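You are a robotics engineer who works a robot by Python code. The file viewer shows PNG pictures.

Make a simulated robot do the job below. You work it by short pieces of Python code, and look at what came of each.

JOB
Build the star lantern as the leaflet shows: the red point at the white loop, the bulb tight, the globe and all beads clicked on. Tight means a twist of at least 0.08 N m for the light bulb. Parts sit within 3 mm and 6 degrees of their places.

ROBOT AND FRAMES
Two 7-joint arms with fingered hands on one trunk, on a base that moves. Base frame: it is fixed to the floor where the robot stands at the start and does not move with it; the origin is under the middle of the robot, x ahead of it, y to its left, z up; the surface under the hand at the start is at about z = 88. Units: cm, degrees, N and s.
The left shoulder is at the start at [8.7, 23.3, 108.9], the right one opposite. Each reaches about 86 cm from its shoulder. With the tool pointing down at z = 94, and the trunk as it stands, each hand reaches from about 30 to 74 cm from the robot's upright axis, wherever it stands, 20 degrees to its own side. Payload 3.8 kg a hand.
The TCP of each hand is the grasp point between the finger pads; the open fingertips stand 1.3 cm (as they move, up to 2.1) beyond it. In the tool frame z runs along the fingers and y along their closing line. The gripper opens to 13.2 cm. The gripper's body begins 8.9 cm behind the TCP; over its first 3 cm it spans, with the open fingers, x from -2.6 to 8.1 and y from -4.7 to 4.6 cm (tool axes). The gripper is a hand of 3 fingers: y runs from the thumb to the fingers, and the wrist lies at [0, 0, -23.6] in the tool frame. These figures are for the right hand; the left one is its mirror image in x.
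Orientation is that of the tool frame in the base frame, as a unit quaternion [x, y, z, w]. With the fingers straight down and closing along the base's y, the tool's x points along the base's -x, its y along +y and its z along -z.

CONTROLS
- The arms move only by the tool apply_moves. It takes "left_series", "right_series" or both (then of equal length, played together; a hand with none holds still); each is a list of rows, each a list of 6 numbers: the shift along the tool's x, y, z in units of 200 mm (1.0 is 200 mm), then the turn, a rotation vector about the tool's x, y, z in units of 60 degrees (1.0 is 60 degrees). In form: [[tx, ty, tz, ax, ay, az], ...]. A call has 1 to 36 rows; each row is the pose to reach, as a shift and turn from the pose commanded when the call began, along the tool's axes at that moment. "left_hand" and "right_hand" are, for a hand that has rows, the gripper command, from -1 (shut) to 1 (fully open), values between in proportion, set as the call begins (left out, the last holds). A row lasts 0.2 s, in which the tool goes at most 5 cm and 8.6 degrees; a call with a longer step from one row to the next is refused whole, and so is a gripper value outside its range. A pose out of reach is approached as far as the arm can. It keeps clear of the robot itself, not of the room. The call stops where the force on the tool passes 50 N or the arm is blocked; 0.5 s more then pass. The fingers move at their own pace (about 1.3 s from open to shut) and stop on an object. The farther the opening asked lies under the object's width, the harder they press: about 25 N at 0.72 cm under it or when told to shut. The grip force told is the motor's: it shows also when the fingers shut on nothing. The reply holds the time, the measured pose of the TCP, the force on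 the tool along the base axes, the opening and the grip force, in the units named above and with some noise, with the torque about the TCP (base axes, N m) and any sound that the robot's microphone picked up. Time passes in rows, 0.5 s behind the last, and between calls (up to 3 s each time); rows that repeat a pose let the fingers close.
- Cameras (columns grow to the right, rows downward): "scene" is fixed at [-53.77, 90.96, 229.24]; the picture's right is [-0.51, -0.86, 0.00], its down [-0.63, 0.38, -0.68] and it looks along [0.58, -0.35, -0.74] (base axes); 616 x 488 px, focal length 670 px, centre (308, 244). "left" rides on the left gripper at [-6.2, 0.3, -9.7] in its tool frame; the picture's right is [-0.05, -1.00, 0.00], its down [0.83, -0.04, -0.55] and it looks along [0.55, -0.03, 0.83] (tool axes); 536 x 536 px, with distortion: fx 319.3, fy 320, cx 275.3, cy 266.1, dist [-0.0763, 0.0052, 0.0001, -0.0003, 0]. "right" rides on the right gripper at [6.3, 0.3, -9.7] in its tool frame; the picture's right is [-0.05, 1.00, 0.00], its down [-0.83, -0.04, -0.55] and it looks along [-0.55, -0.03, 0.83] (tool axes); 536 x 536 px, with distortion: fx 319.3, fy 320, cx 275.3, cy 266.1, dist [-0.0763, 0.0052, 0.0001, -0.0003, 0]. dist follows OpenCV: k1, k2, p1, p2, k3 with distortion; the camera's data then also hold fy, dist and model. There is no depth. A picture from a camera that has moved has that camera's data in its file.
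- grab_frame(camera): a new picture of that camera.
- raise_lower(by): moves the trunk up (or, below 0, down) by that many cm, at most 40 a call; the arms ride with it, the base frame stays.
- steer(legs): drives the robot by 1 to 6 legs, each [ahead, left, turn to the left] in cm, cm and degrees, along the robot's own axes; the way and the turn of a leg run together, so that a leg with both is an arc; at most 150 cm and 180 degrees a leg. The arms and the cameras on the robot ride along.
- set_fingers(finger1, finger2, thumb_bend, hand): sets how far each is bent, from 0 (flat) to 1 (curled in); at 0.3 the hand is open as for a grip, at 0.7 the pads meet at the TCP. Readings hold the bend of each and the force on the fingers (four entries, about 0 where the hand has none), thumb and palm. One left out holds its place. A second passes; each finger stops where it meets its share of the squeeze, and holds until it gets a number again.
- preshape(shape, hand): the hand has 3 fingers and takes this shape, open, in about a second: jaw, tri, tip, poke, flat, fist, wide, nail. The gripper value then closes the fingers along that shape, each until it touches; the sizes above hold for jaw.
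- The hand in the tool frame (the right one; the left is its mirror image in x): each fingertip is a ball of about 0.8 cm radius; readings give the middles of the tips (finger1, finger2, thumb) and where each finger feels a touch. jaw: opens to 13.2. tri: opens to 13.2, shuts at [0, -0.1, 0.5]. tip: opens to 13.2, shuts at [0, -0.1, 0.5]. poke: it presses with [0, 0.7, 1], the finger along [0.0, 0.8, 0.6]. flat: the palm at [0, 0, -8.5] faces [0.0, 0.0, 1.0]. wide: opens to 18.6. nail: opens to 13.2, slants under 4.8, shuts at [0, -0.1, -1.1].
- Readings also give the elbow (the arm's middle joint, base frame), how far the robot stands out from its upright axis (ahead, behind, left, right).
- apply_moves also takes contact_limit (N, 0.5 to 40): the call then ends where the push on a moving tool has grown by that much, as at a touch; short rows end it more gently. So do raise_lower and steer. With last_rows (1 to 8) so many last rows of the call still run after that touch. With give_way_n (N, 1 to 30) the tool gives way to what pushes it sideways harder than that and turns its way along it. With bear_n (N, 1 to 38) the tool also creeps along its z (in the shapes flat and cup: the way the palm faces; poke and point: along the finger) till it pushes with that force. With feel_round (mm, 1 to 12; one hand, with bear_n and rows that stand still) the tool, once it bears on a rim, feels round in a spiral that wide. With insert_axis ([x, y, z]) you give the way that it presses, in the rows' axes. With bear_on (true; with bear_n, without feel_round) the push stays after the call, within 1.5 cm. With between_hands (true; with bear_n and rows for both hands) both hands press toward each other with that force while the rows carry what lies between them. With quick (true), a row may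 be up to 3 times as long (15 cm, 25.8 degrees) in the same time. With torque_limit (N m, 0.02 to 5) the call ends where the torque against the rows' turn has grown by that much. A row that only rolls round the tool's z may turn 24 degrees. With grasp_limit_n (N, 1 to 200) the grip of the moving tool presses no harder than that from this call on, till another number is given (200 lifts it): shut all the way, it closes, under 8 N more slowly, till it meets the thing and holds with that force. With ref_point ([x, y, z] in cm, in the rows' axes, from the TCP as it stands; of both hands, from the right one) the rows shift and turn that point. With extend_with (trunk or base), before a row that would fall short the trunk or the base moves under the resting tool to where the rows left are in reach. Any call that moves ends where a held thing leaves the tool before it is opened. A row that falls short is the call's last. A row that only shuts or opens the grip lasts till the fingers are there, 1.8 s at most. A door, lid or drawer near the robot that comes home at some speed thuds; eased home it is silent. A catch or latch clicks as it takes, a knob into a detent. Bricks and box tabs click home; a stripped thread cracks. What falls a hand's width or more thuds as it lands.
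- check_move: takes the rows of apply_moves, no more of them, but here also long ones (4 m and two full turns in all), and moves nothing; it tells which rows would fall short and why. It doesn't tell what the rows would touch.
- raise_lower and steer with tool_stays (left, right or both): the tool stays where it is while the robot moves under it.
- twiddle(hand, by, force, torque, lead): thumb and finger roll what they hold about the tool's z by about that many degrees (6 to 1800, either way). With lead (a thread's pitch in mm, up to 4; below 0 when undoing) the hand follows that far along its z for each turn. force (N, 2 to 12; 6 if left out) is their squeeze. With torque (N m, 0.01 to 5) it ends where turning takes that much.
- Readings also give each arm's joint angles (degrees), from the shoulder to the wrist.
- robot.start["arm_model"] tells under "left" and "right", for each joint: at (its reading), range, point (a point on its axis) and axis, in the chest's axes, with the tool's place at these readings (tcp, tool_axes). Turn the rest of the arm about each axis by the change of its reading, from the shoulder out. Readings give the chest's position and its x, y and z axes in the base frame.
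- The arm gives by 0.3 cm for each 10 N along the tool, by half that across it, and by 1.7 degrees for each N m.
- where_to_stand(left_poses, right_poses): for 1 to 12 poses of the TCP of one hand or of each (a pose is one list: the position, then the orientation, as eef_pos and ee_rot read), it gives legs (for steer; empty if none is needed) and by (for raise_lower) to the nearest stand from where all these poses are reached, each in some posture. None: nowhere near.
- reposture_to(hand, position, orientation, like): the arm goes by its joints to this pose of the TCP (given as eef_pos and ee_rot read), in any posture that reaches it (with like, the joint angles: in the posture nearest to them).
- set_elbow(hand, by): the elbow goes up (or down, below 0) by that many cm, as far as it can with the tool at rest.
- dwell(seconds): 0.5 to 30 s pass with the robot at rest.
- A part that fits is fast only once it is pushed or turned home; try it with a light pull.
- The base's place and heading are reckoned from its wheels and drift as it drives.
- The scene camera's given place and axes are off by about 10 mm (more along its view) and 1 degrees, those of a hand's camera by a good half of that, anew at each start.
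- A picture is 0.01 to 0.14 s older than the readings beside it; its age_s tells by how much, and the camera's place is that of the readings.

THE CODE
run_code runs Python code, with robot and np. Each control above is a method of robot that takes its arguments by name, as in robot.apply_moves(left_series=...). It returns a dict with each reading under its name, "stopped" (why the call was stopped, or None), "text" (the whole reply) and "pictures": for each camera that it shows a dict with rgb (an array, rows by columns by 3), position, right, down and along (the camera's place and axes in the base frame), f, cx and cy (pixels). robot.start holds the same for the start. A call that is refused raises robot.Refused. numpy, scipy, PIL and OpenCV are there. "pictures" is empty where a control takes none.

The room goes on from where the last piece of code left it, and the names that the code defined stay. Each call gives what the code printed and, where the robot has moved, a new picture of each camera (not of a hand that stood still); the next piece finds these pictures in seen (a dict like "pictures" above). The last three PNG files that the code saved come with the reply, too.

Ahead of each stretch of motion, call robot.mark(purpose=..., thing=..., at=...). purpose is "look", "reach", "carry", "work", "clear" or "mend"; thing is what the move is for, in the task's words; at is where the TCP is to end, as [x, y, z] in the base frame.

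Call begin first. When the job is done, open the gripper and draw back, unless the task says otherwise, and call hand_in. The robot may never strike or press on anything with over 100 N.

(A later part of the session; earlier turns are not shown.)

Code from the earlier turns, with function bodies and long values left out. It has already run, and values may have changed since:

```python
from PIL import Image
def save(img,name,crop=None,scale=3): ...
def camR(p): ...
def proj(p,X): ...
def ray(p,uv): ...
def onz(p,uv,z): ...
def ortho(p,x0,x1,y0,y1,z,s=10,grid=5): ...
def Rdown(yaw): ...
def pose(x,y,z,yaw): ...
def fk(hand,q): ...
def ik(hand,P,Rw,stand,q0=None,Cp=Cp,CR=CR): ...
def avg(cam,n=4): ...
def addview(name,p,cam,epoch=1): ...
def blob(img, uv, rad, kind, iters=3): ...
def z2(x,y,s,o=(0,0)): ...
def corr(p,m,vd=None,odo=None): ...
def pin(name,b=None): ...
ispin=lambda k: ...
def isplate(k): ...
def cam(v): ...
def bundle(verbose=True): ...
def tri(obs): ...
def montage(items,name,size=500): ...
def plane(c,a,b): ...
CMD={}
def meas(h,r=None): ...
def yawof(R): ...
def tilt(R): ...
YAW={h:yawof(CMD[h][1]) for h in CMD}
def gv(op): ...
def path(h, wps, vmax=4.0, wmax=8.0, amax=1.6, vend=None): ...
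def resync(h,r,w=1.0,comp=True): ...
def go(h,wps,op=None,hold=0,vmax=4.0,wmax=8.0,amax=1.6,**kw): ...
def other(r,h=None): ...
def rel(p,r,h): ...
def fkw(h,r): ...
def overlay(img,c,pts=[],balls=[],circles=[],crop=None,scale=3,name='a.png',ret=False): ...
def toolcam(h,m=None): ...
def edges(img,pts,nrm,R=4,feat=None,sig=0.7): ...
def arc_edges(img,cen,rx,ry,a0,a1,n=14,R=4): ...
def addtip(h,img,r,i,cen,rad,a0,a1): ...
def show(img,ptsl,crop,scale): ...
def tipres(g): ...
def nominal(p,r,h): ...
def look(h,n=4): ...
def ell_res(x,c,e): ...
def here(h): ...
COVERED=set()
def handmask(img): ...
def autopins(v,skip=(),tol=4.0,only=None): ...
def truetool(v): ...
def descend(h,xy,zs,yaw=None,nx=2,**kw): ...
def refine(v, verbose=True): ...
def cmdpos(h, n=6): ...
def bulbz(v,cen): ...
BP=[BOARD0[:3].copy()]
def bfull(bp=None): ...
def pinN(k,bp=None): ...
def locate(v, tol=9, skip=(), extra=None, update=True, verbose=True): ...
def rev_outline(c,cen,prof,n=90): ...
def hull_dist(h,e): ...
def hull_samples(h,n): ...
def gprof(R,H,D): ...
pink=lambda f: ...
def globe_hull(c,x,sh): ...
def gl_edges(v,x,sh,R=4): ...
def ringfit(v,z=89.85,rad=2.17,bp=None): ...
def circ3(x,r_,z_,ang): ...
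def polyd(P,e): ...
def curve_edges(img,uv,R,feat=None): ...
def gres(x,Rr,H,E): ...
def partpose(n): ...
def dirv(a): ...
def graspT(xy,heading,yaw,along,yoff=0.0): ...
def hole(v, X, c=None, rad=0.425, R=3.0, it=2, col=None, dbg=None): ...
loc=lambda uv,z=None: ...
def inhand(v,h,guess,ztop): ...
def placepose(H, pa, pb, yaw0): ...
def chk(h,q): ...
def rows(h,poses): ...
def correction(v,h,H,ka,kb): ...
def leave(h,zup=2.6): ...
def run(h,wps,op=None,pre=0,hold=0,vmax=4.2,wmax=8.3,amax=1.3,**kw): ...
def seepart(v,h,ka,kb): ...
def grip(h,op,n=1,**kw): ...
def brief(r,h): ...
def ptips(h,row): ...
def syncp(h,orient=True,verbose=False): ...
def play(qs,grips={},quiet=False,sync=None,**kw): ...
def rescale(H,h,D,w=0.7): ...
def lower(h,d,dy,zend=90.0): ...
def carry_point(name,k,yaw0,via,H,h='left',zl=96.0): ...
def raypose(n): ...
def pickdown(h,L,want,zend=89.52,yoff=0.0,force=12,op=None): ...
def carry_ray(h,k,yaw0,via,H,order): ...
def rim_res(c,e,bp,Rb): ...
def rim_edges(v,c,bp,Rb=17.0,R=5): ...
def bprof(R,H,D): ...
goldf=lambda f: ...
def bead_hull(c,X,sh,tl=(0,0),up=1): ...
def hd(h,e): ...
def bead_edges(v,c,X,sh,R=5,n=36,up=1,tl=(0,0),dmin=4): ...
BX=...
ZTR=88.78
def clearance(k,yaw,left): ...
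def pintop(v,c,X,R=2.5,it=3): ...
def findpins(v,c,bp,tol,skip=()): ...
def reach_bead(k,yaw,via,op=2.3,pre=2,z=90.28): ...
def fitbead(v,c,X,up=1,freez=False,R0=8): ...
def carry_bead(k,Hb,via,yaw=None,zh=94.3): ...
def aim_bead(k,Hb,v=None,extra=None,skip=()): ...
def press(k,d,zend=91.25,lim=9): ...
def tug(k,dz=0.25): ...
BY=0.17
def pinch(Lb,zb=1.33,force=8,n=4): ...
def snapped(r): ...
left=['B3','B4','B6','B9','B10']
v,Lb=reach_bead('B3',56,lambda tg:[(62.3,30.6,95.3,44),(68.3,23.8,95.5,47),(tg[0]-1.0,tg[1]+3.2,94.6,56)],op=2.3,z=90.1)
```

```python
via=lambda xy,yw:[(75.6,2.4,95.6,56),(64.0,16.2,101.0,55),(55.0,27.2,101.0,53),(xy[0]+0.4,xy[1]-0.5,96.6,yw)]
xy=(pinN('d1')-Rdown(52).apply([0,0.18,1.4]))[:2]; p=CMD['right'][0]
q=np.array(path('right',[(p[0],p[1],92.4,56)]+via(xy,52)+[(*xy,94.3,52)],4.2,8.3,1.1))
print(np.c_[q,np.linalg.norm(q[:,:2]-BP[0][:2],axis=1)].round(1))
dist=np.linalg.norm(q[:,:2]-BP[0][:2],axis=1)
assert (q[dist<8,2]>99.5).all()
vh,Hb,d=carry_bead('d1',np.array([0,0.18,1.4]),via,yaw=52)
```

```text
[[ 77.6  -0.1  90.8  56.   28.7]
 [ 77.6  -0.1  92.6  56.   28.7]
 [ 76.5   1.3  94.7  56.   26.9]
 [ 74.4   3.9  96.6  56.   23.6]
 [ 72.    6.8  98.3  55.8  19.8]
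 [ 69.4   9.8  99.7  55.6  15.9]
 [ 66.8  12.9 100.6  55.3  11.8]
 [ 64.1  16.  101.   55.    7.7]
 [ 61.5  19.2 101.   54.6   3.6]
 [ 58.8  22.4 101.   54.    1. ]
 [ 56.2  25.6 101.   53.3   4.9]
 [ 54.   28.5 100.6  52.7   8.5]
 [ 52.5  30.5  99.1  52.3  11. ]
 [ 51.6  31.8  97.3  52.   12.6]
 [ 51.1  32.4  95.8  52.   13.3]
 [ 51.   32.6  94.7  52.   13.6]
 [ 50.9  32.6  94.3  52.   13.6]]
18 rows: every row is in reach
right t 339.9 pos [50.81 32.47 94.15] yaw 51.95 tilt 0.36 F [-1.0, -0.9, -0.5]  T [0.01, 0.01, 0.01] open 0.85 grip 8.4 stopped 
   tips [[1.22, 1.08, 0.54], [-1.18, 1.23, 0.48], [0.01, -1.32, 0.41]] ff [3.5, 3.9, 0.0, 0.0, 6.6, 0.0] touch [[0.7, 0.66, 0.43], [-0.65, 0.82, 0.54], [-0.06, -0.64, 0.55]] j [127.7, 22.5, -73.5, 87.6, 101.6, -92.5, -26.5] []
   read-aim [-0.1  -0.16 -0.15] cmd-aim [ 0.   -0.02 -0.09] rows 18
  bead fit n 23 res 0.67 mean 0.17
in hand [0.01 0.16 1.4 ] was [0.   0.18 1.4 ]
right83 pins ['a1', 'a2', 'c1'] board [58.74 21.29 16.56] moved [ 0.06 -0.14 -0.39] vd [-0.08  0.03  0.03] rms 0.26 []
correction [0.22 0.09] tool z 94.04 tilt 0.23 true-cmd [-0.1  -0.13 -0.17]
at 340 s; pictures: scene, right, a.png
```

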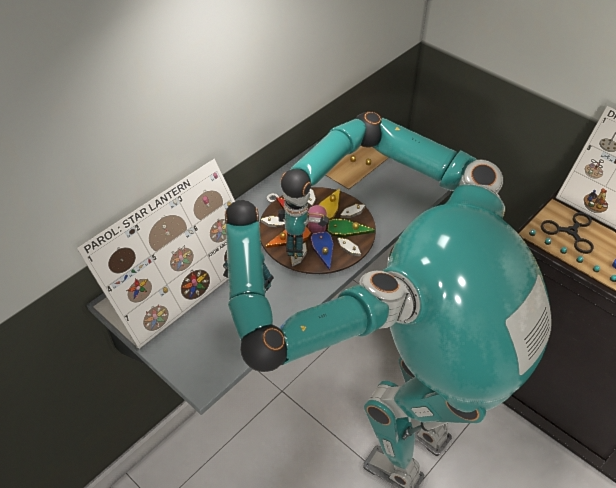

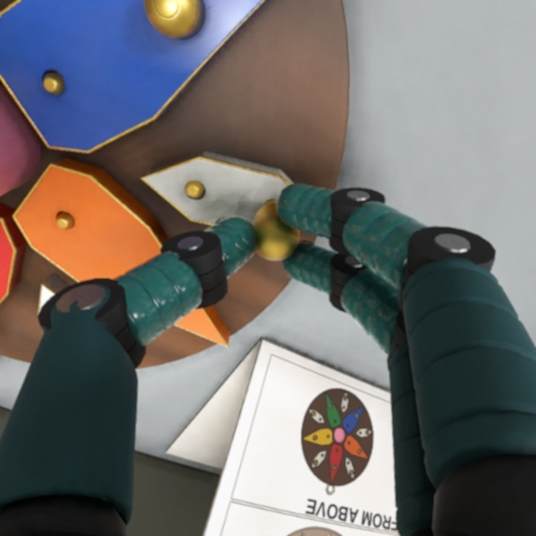

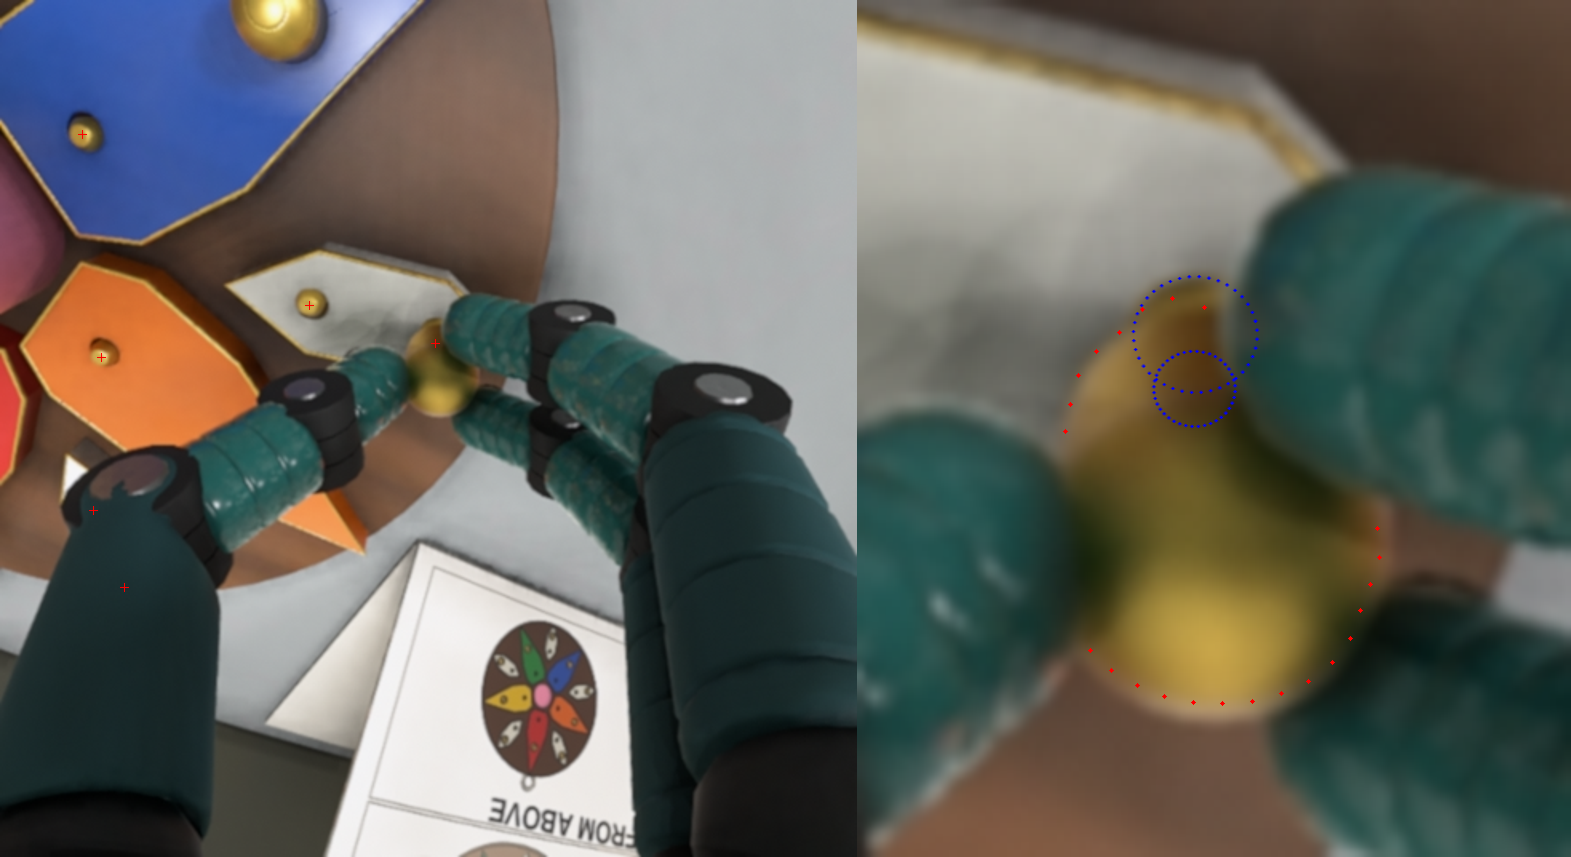

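```python
vh,Hb,d=aim_bead('d1',np.array([0,0.18,1.4]),v=look('right',8))
```

```text
bead fit n 23 res 0.66 mean 0.21
in hand [0.01 0.16 1.4 ] was [0.   0.18 1.4 ]
right84 pins ['a1', 'a2', 'c1'] board [58.74 21.29 16.54] moved [ 0.04 -0.08 -0.26] vd [-0.08  0.03  0.03] rms 0.27 []
correction [0.23 0.09] tool z 94.04 tilt 0.23 true-cmd [-0.1  -0.13 -0.17]
at 340 s; pictures: a.png
```

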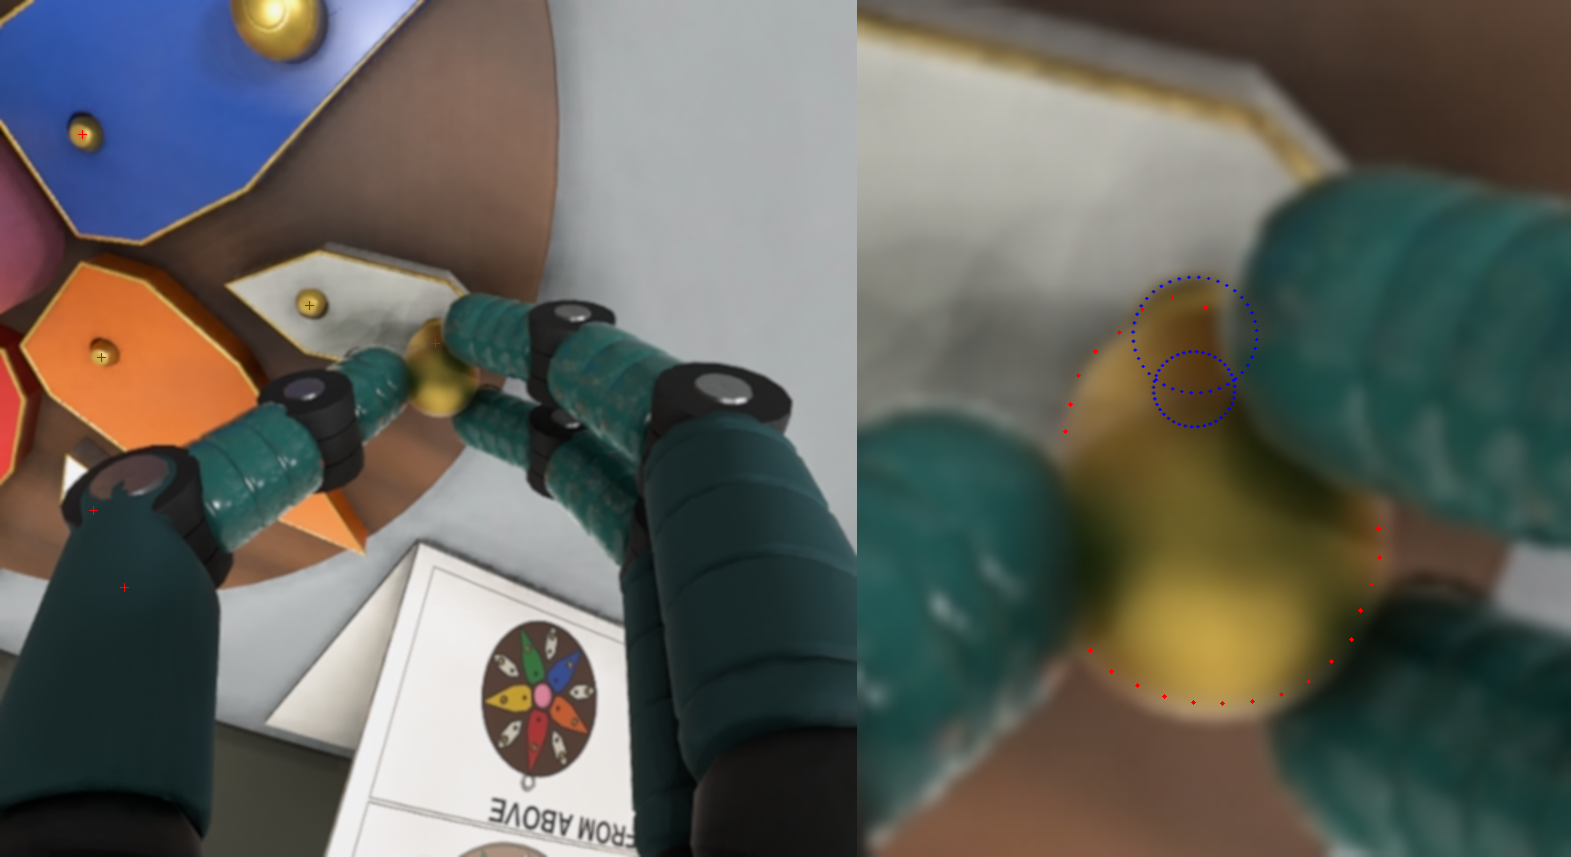

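```python
r=press('d1',np.array([0.18,0.05]),zend=91.33)
if snapped(r): print('pull',tug('d1',0.18))
```

```text
right t 342.4 pos [51.11 32.57 91.81] yaw 51.95 tilt 0.00 F [-0.3, -0.6, 6.3]  T [0.0, 0.01, -0.01] open 0.85 grip 8.4 stopped 
   tips [[1.22, 1.08, 0.54], [-1.18, 1.23, 0.48], [0.01, -1.32, 0.41]] ff [4.4, 5.3, 0.0, 0.0, 8.7, 0.0] touch [[0.66, 0.81, 0.39], [-0.73, 0.82, 0.47], [-0.03, -0.57, 0.37]] j [125.4, 22.1, -74.8, 88.2, 99.2, -90.8, -26.3] ['heard: snap']
   read-aim [ 0.02 -0.09  0.42] cmd-aim [-0.01 -0.01 -0.01] rows 11
right t 343.2 pos [51.05 32.55 91.99] yaw 52.05 tilt 0.36 F [-0.4, 0.3, -2.9] [-0.78, -0.15, -3.29] T [-0.03, 0.01, 0.03] open 0.81 grip 8.3 stopped 
   tips [[1.25, 1.16, 0.52], [-1.18, 1.23, 0.48], [0.01, -1.23, 0.41]] ff [3.7, 3.6, 0.0, 0.1, 5.4, 0.0] touch [[0.67, 0.82, 0.73], [-0.73, 0.81, 0.59], [-0.03, -0.65, 0.59]] j [125.6, 22.1, -74.6, 88.0, 99.5, -91.2, -26.4] []
   read-aim [-0.03 -0.1  -0.06] cmd-aim [0.01 0.02 0.02] rows 4
pull -3.29
at 343 s; pictures: scene, right, a.png
```

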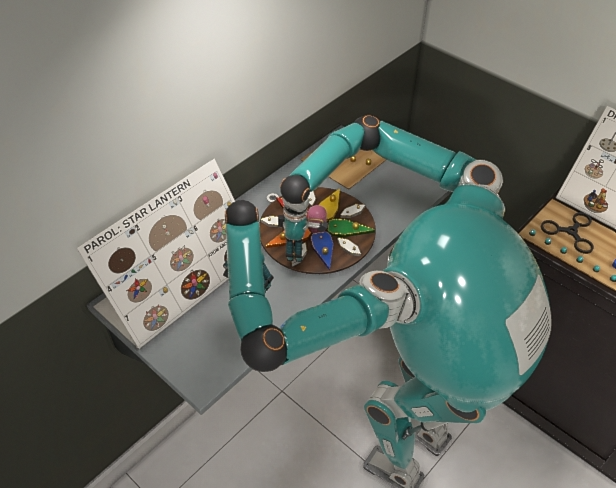

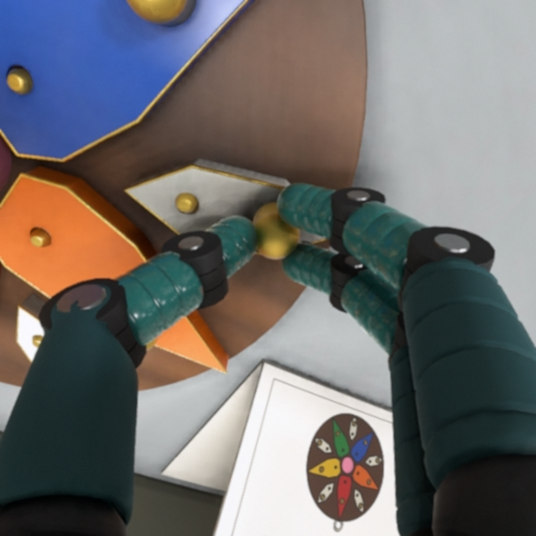

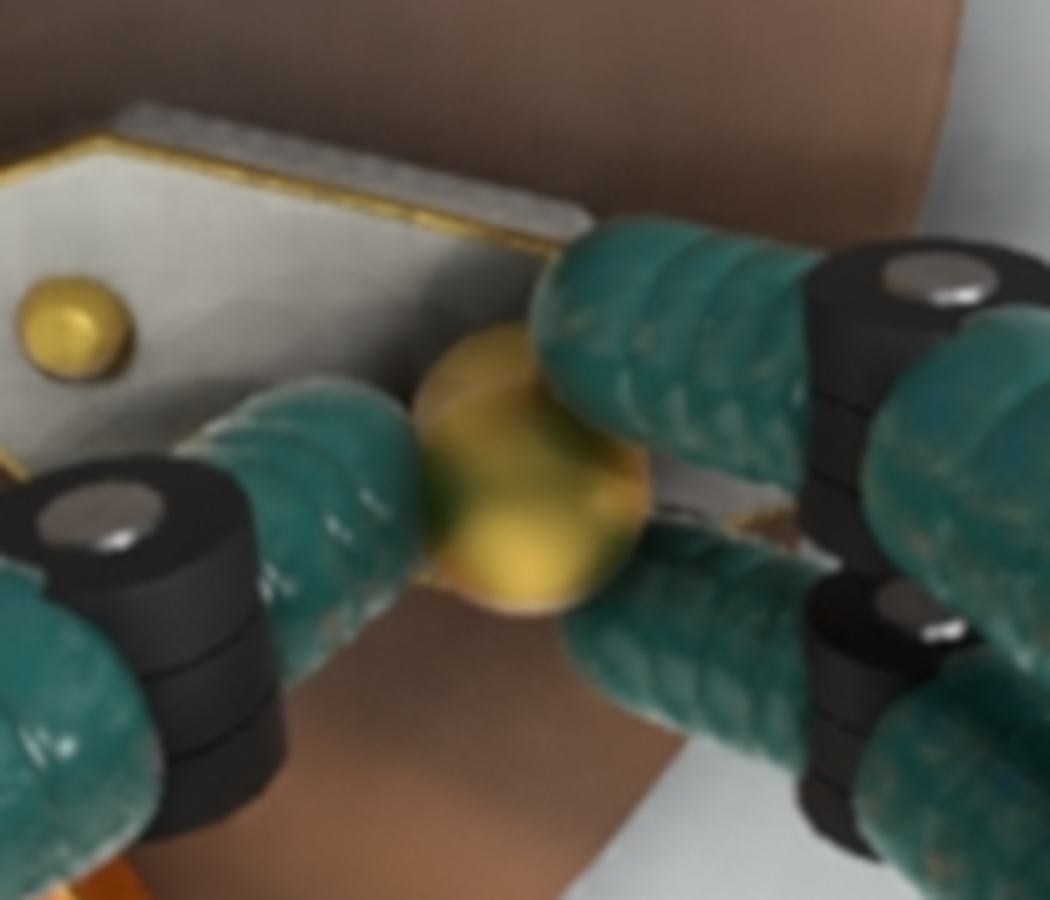

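```python
COVERED.add('d1')
left=['B4','B6','B9','B10']; print(clearance('B4',45,left))
via=lambda tg:[(51.5,32.0,96.8,52),(55.0,27.2,101.0,51),(64.0,15.3,101.0,48),(tg[0]-1.9,tg[1]+2.5,95.2,45)]
tg=np.r_[BX['B4'],90.1]; p=CMD['right'][0]
q=np.array(path('right',[(p[0],p[1],p[2]+2.2,52)]+via(tg)+[(tg[0],tg[1],92.6,45),(*tg,45)],4.2,8.3,1.1))
dist=np.linalg.norm(q[:,:2]-BP[0][:2],axis=1); assert (q[dist<8.5,2]>99.5).all(), np.c_[q,dist].round(1)
v,Lb=reach_bead('B4',45,via,op=2.3,z=90.1)
```

```text
2.3272892364904507
21 rows: every row is in reach
right t 348.6 pos [78.25 -3.54 89.99] yaw 45.03 tilt 0.34 F [-0.2, 0.1, 1.9]  T [0.02, 0.04, 0.0] open 2.21 grip 0.0 stopped 
   tips [[1.21, 1.97, 0.59], [-1.16, 1.91, 0.52], [0.07, -2.06, 0.43]] ff [1.6, 0.1, 0.0, 0.0, 0.4, 0.1] touch [[1.22, 1.85, 1.46], None, [0.1, -2.31, 1.47]] j [102.0, 81.4, -69.0, 97.7, 98.0, -90.0, -72.5] []
   read-aim [-0.11  0.1  -0.11] cmd-aim [ 0.01  0.03 -0.02] rows 21
  bead fit n 40 res 0.73 mean 0.19
bead B4 [78.26 -3.53 88.78] moved [ 0.02 -0.01] in tool [-0.02  0.1   1.26]
at 349 s; pictures: scene, right, a.png
```

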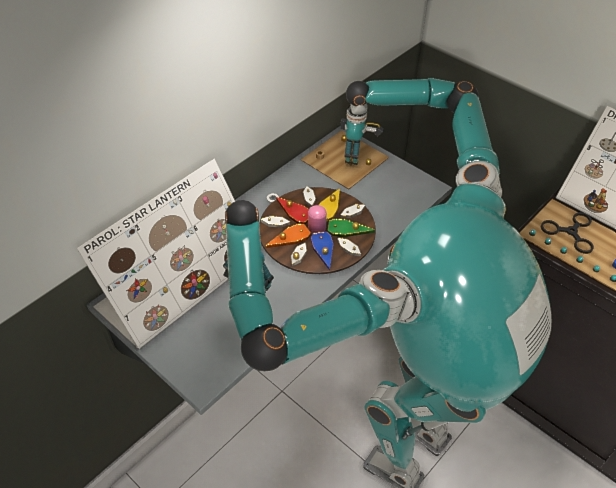

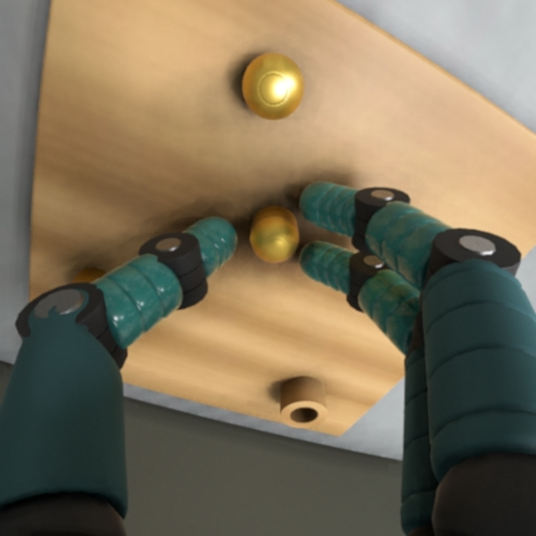

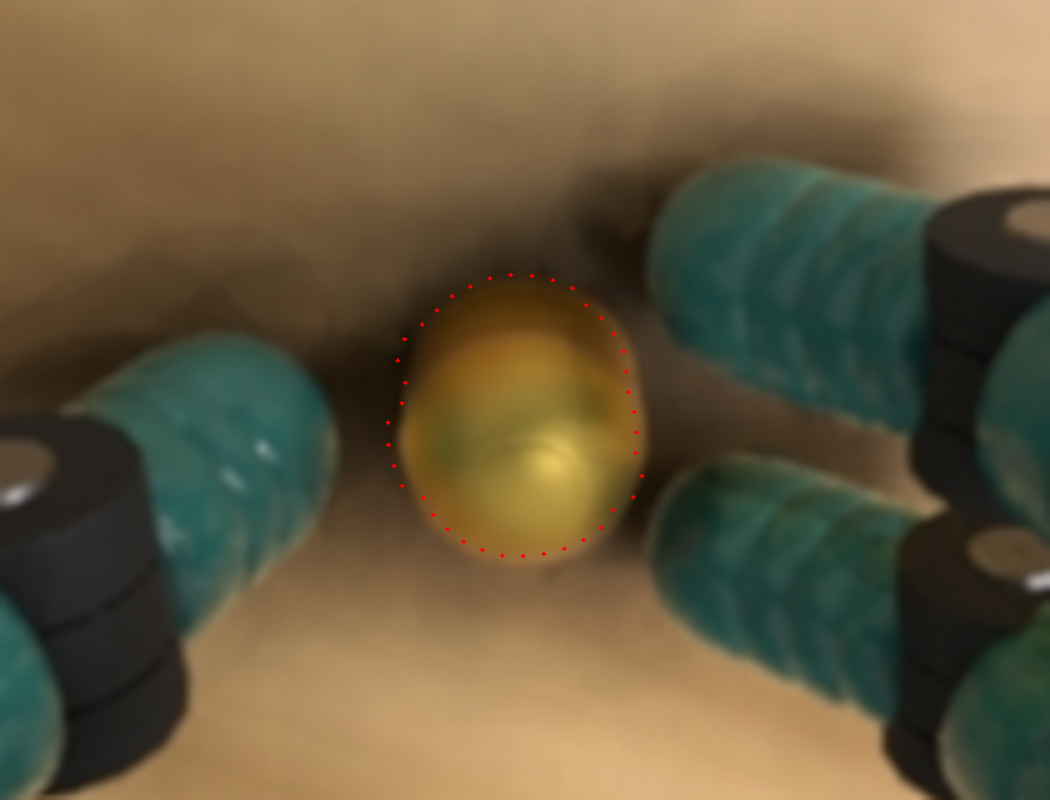

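```python
def pinch2(d_):
    p=CMD['right'][0]+CMD['right'][1].apply(d_)
    r=play({'right':[np.r_[p,YAW['right']]]*4},{'right':-1.0},grasp_limit_n=8)
    v=look('right'); t,R=truetool(v); z=t[2]-ZTR
    Hb,e=fitbead(v,toolcam('right'),[0,BY,z],up=-1,R0=6); print('in hand',Hb)
    Image.fromarray(show(v['p']['rgb'],[e],(190,160,360,300),5)).save('b.png')
    return v,Hb
v,Hb=pinch2(np.array([Lb[0],Lb[1]-BY+0.02,-0.07]))
```

```text
right t 349.7 pos [78.46 -3.83 90.09] yaw 45.03 tilt 0.34 F [0.1, -0.6, -0.6] [0.04, -0.11, 1.29] T [0.0, 0.01, 0.01] open 0.79 grip 8.0 stopped 
   tips [[1.2, 1.09, 0.41], [-1.22, 1.19, 0.48], [0.03, -1.36, 0.42]] ff [3.2, 3.5, 0.0, 0.0, 6.7, 0.1] touch [[0.7, 0.67, 0.48], [-0.69, 0.82, 0.33], [0.0, -0.7, 0.45]] j [102.0, 81.5, -69.0, 97.6, 98.0, -90.0, -72.6] []
   read-aim [ 0.04 -0.19 -0.06] cmd-aim [-0.03 -0.01 -0.05] rows 4
  bead fit n 22 res 0.94 mean 0.35
in hand [-0.02  0.12  1.3 ]
at 350 s; pictures: scene, right, b.png
```

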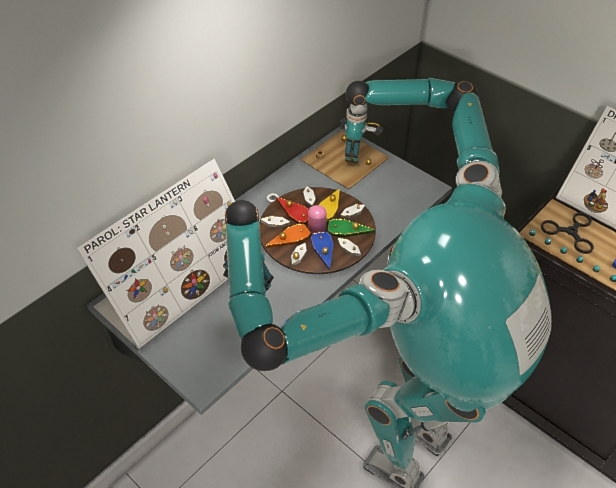

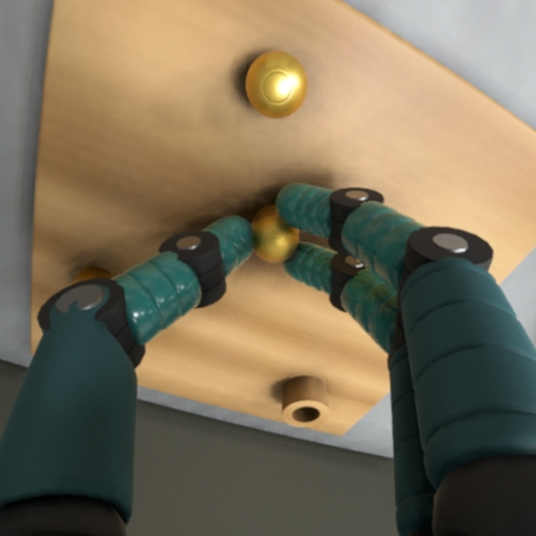

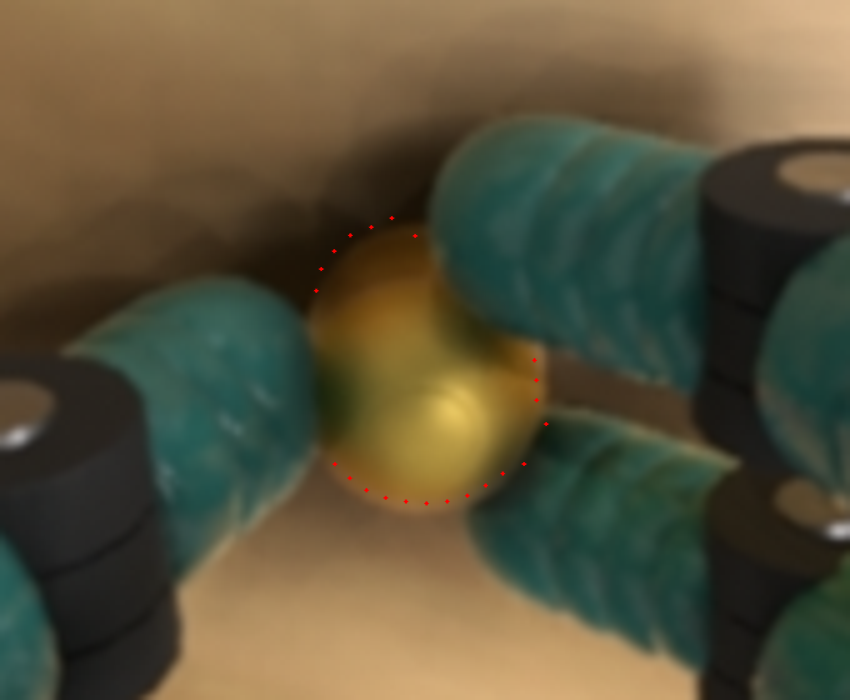

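```python
vh,Hb,d=carry_bead('d0',np.array([-0.02,0.13,1.32]),lambda xy,yw:[(77.3,-0.2,94.8,44),(xy[0]+2.0,xy[1]-6.0,95.5,yw),(xy[0]+0.5,xy[1]-1.6,95.1,yw)],yaw=38)
```

```text
16 rows: every row is in reach
right t 353.0 pos [67.03 32.08 94.3 ] yaw 37.81 tilt 0.16 F [0.0, -0.1, 0.7]  T [-0.01, 0.03, -0.01] open 0.79 grip 7.4 stopped 
   tips [[1.2, 1.09, 0.41], [-1.22, 1.19, 0.48], [0.03, -1.36, 0.42]] ff [3.6, 4.0, 0.0, 0.0, 7.2, 0.0] touch [[0.72, 0.75, 0.53], [-0.65, 0.77, 0.39], [-0.02, -0.69, 0.5]] j [123.7, 25.4, -73.4, 62.1, 96.8, -96.1, -41.6] []
   read-aim [-0.12 -0.12  0.  ] cmd-aim [ 0.   -0.02  0.  ] rows 16
  bead fit n 15 res 0.58 mean 0.09
in hand [-0.09  0.15  1.32] was [-0.02  0.13  1.32]
right88 pins ['c0'] board [58.64 21.35 16.74] moved [-0.07  0.01  0.05] vd [ 0. -0. -0.] rms 0.01 []
correction [-0.03  0.09] tool z 94.30 tilt 0.14 true-cmd [-0.1  -0.11 -0.  ]
at 353 s; pictures: scene, right, a.png
```

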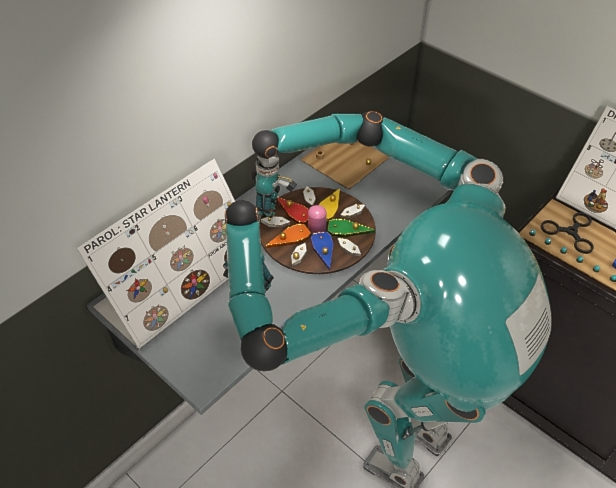

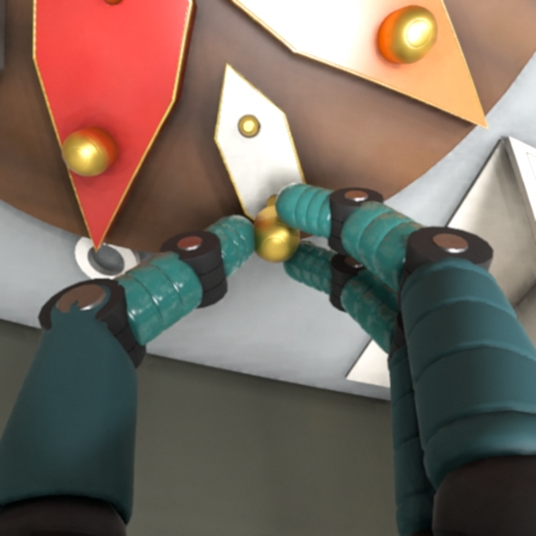

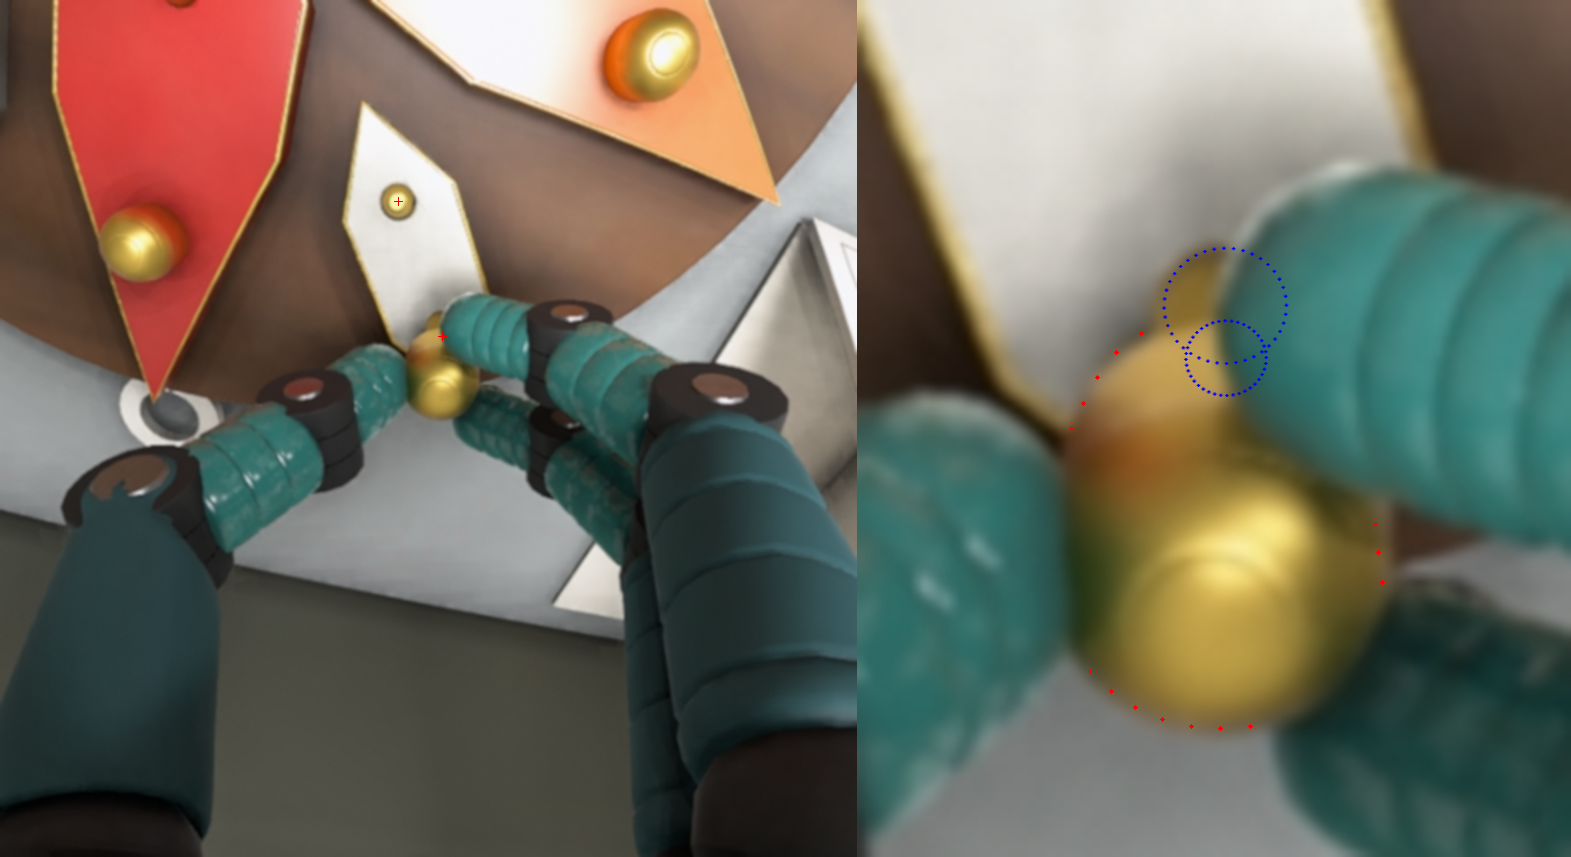

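```python
r=press('d0',np.array([-0.01,0.07]),zend=91.25)
if snapped(r): print('pull',tug('d0',0.18))
```

```text
right t 355.8 pos [67.16 32.29 91.61] yaw 37.92 tilt 0.16 F [1.3, -0.4, 4.0]  T [0.0, 0.02, -0.01] open 0.78 grip 8.1 stopped 
   tips [[1.2, 1.09, 0.41], [-1.22, 1.19, 0.48], [0.03, -1.36, 0.42]] ff [4.2, 4.4, 0.0, 0.1, 8.5, 0.0] touch [[0.71, 0.67, 0.51], [-0.8, 0.74, 0.43], [-0.05, -0.7, 0.32]] j [121.1, 25.0, -74.0, 63.1, 94.9, -93.9, -41.1] ['heard: snap']
   read-aim [0.02 0.04 0.36] cmd-aim [-0.    0.01  0.02] rows 13
right t 356.7 pos [67.2  32.18 91.86] yaw 37.92 tilt 0.00 F [0.1, -0.1, -2.5] [-0.44, -0.73, -2.01] T [-0.04, -0.02, 0.01] open 0.79 grip 7.9 stopped 
   tips [[1.2, 1.09, 0.41], [-1.22, 1.19, 0.48], [0.03, -1.36, 0.42]] ff [4.1, 4.4, 0.0, 0.0, 7.4, 0.1] touch [[0.64, 0.69, 0.43], [-0.73, 0.79, 0.49], [0.02, -0.65, 0.43]] j [121.2, 25.0, -73.9, 63.0, 95.0, -94.1, -41.2] []
   read-aim [ 0.06 -0.08  0.03] cmd-aim [-0.01 -0.    0.01] rows 4
pull -2.01
at 357 s; pictures: scene, right, a.png
```

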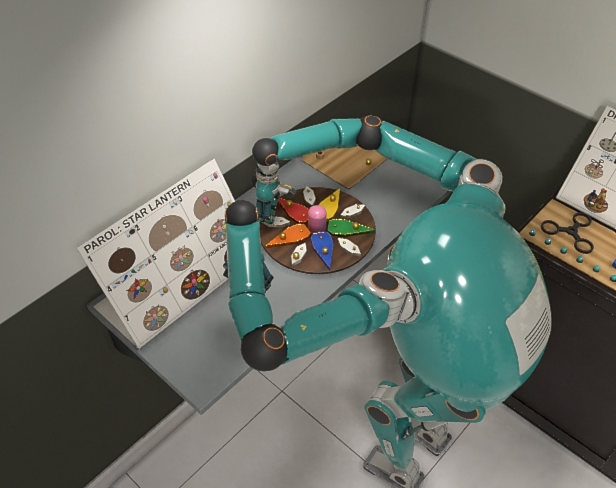

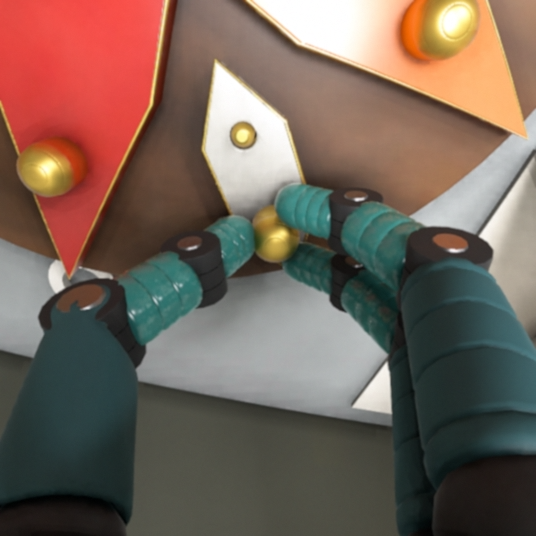

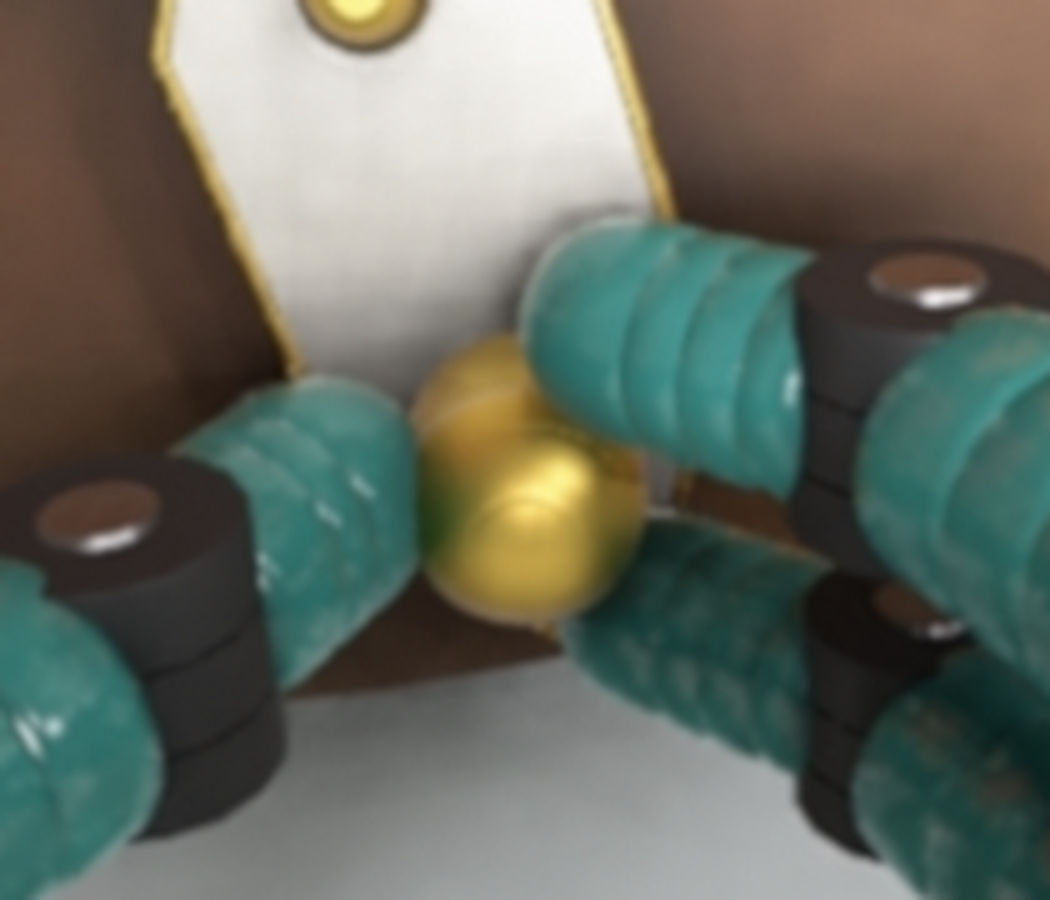

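```python
COVERED.add('d0')
v,Lb=reach_bead('B6',35,lambda tg:[(68.4,28.5,95.4,38),(71.0,19.0,95.5,37),(tg[0]-0.4,tg[1]+3.2,94.6,35)],op=2.3,z=90.14)
```

```text
18 rows: every row is in reach
right t 361.5 pos [74.65 -6.95 90.1 ] yaw 35.02 tilt 0.26 F [0.5, -0.1, 0.6]  T [0.0, -0.02, 0.02] open 2.11 grip 0.0 stopped 
   tips [[1.21, 1.98, 0.57], [-1.16, 1.87, 0.64], [-0.05, -1.95, 0.31]] ff [0.1, 0.1, 0.1, 0.0, 0.7, 0.0] touch [None, None, [-0.17, -2.28, 1.48]] j [102.5, 90.7, -70.3, 108.6, 100.7, -87.9, -60.3] []
   read-aim [-0.05  0.06 -0.04] cmd-aim [ 0.03 -0.02 -0.03] rows 18
  bead fit n 40 res 0.63 mean 0.04
bead B6 [74.62 -6.88 88.78] moved [ 0.02 -0.01] in tool [-0.01  0.08  1.3 ]
at 361 s; pictures: scene, right, a.png
```

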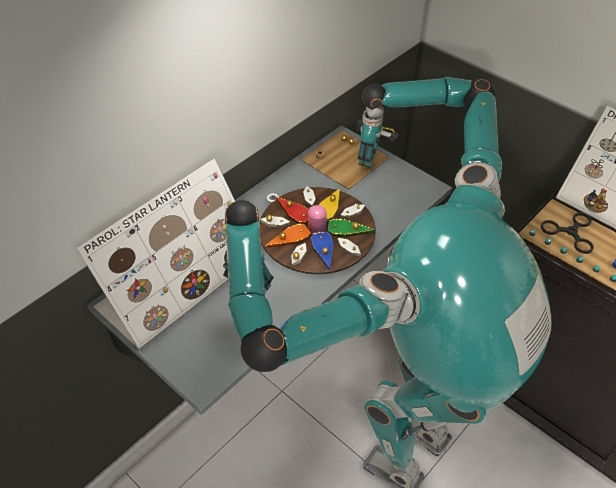

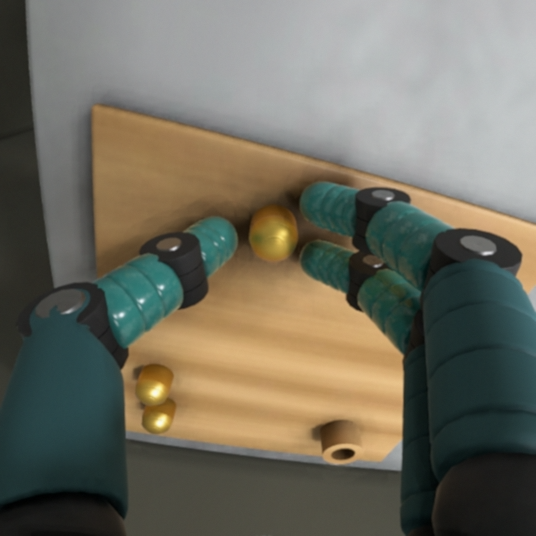

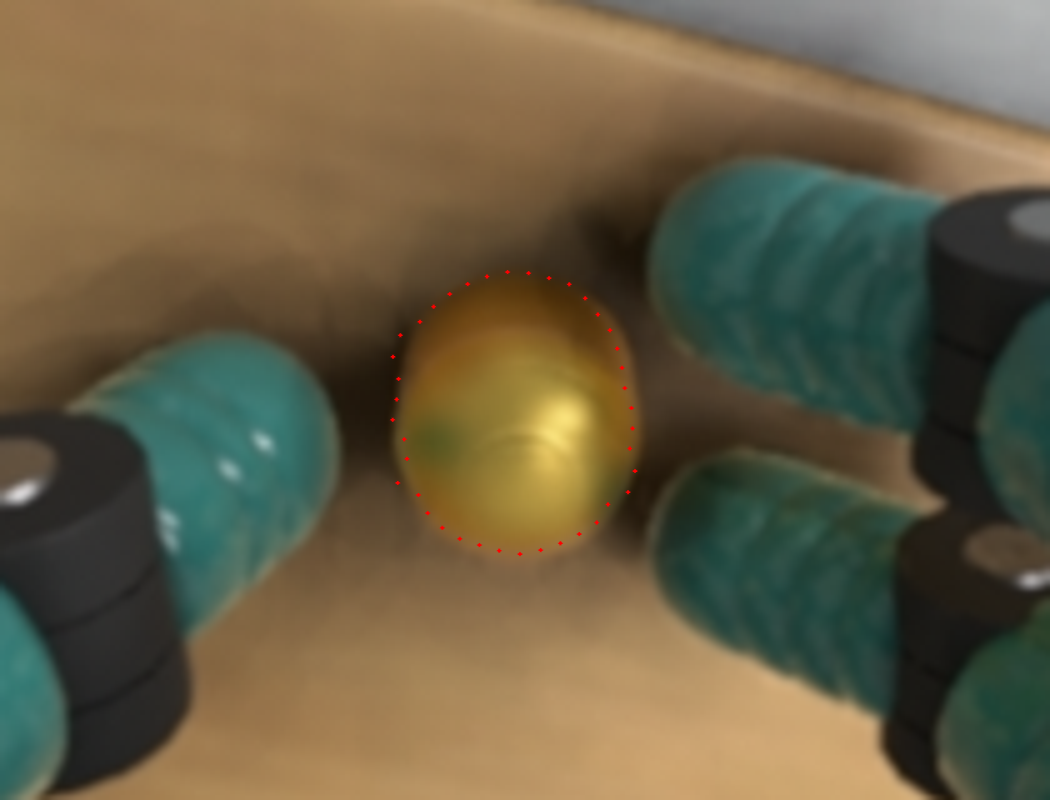

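```python
v,Hb=pinch2(np.array([0,-0.06,-0.03]))
```

```text
right t 362.7 pos [74.63 -7.12 90.09] yaw 35.02 tilt 0.32 F [-1.3, -0.2, -0.1] [0.01, -0.32, 0.88] T [0.01, 0.0, 0.02] open 0.96 grip 7.7 stopped 
   tips [[1.16, 1.28, 0.5], [-1.12, 1.26, 0.46], [-0.01, -1.25, 0.41]] ff [4.2, 4.2, 0.1, 0.0, 7.8, 0.0] touch [[0.71, 0.87, 0.41], [-0.72, 0.84, 0.56], [0.0, -0.64, 0.44]] j [102.5, 90.7, -70.3, 108.4, 100.7, -87.9, -60.5] []
   read-aim [-0.13 -0.04 -0.05] cmd-aim [ 0.05 -0.04  0.02] rows 4
  bead fit n 22 res 0.90 mean 0.26
in hand [0.01 0.18 1.29]
at 363 s; pictures: scene, right, b.png
```

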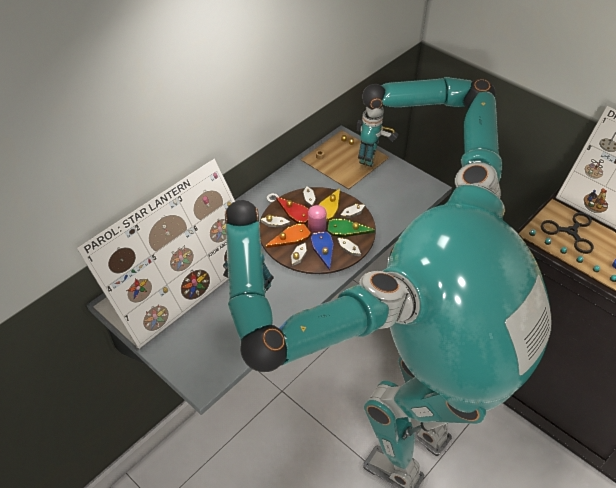

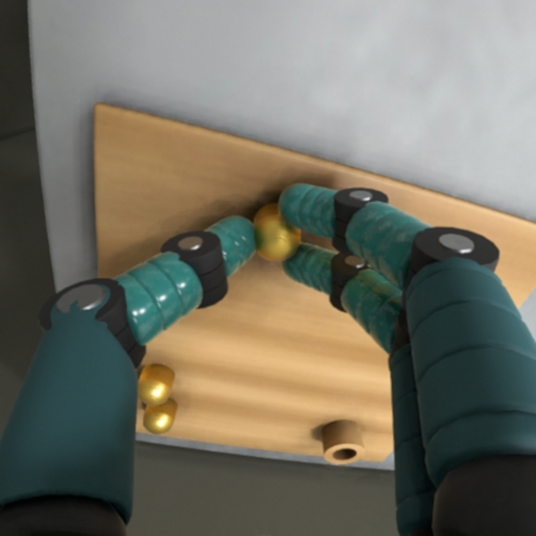

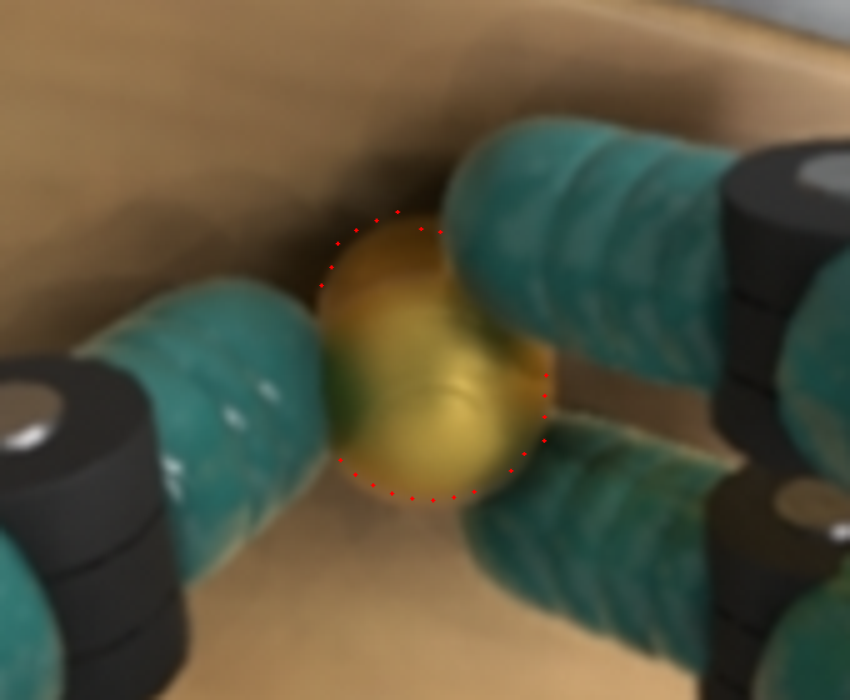

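```python
vh,Hb,d=carry_bead('d2',np.array([0,0.19,1.33]),lambda xy,yw:[(72.0,-4.9,94.8,35),(52.0,11.5,95.5,yw),(xy[0]+1.5,xy[1]-1.3,95.1,yw)],yaw=38)
```

```text
16 rows: every row is in reach
right t 366.3 pos [45.64 17.29 94.2 ] yaw 38.07 tilt 0.11 F [-0.6, -0.6, 0.3]  T [0.04, 0.0, 0.01] open 0.79 grip 7.3 stopped 
   tips [[1.16, 1.28, 0.5], [-1.12, 1.26, 0.46], [-0.01, -1.25, 0.41]] ff [4.1, 4.5, 0.1, 0.1, 7.2, 0.0] touch [[0.72, 0.95, 0.42], [-0.73, 0.93, 0.56], [-0.02, -0.59, 0.43]] j [125.5, 41.9, -70.1, 126.9, 106.6, -88.8, 7.4] []
   read-aim [ 0.06  0.07 -0.1 ] cmd-aim [-0.01  0.01 -0.04] rows 16
  bead fit n 16 res 0.32 mean 0.18
in hand [-0.02  0.21  1.33] was [0.   0.19 1.33]
right92 pins ['a1', 'a2', 'a3', 'c2'] board [58.75 21.44 16.72] moved [0.07 0.1  0.  ] vd [-0.02  0.02  0.01] rms 0.23 []
correction [ 0.03 -0.01] tool z 94.21 tilt 0.09 true-cmd [ 0.04  0.07 -0.05]
at 366 s; pictures: scene, right, a.png
```

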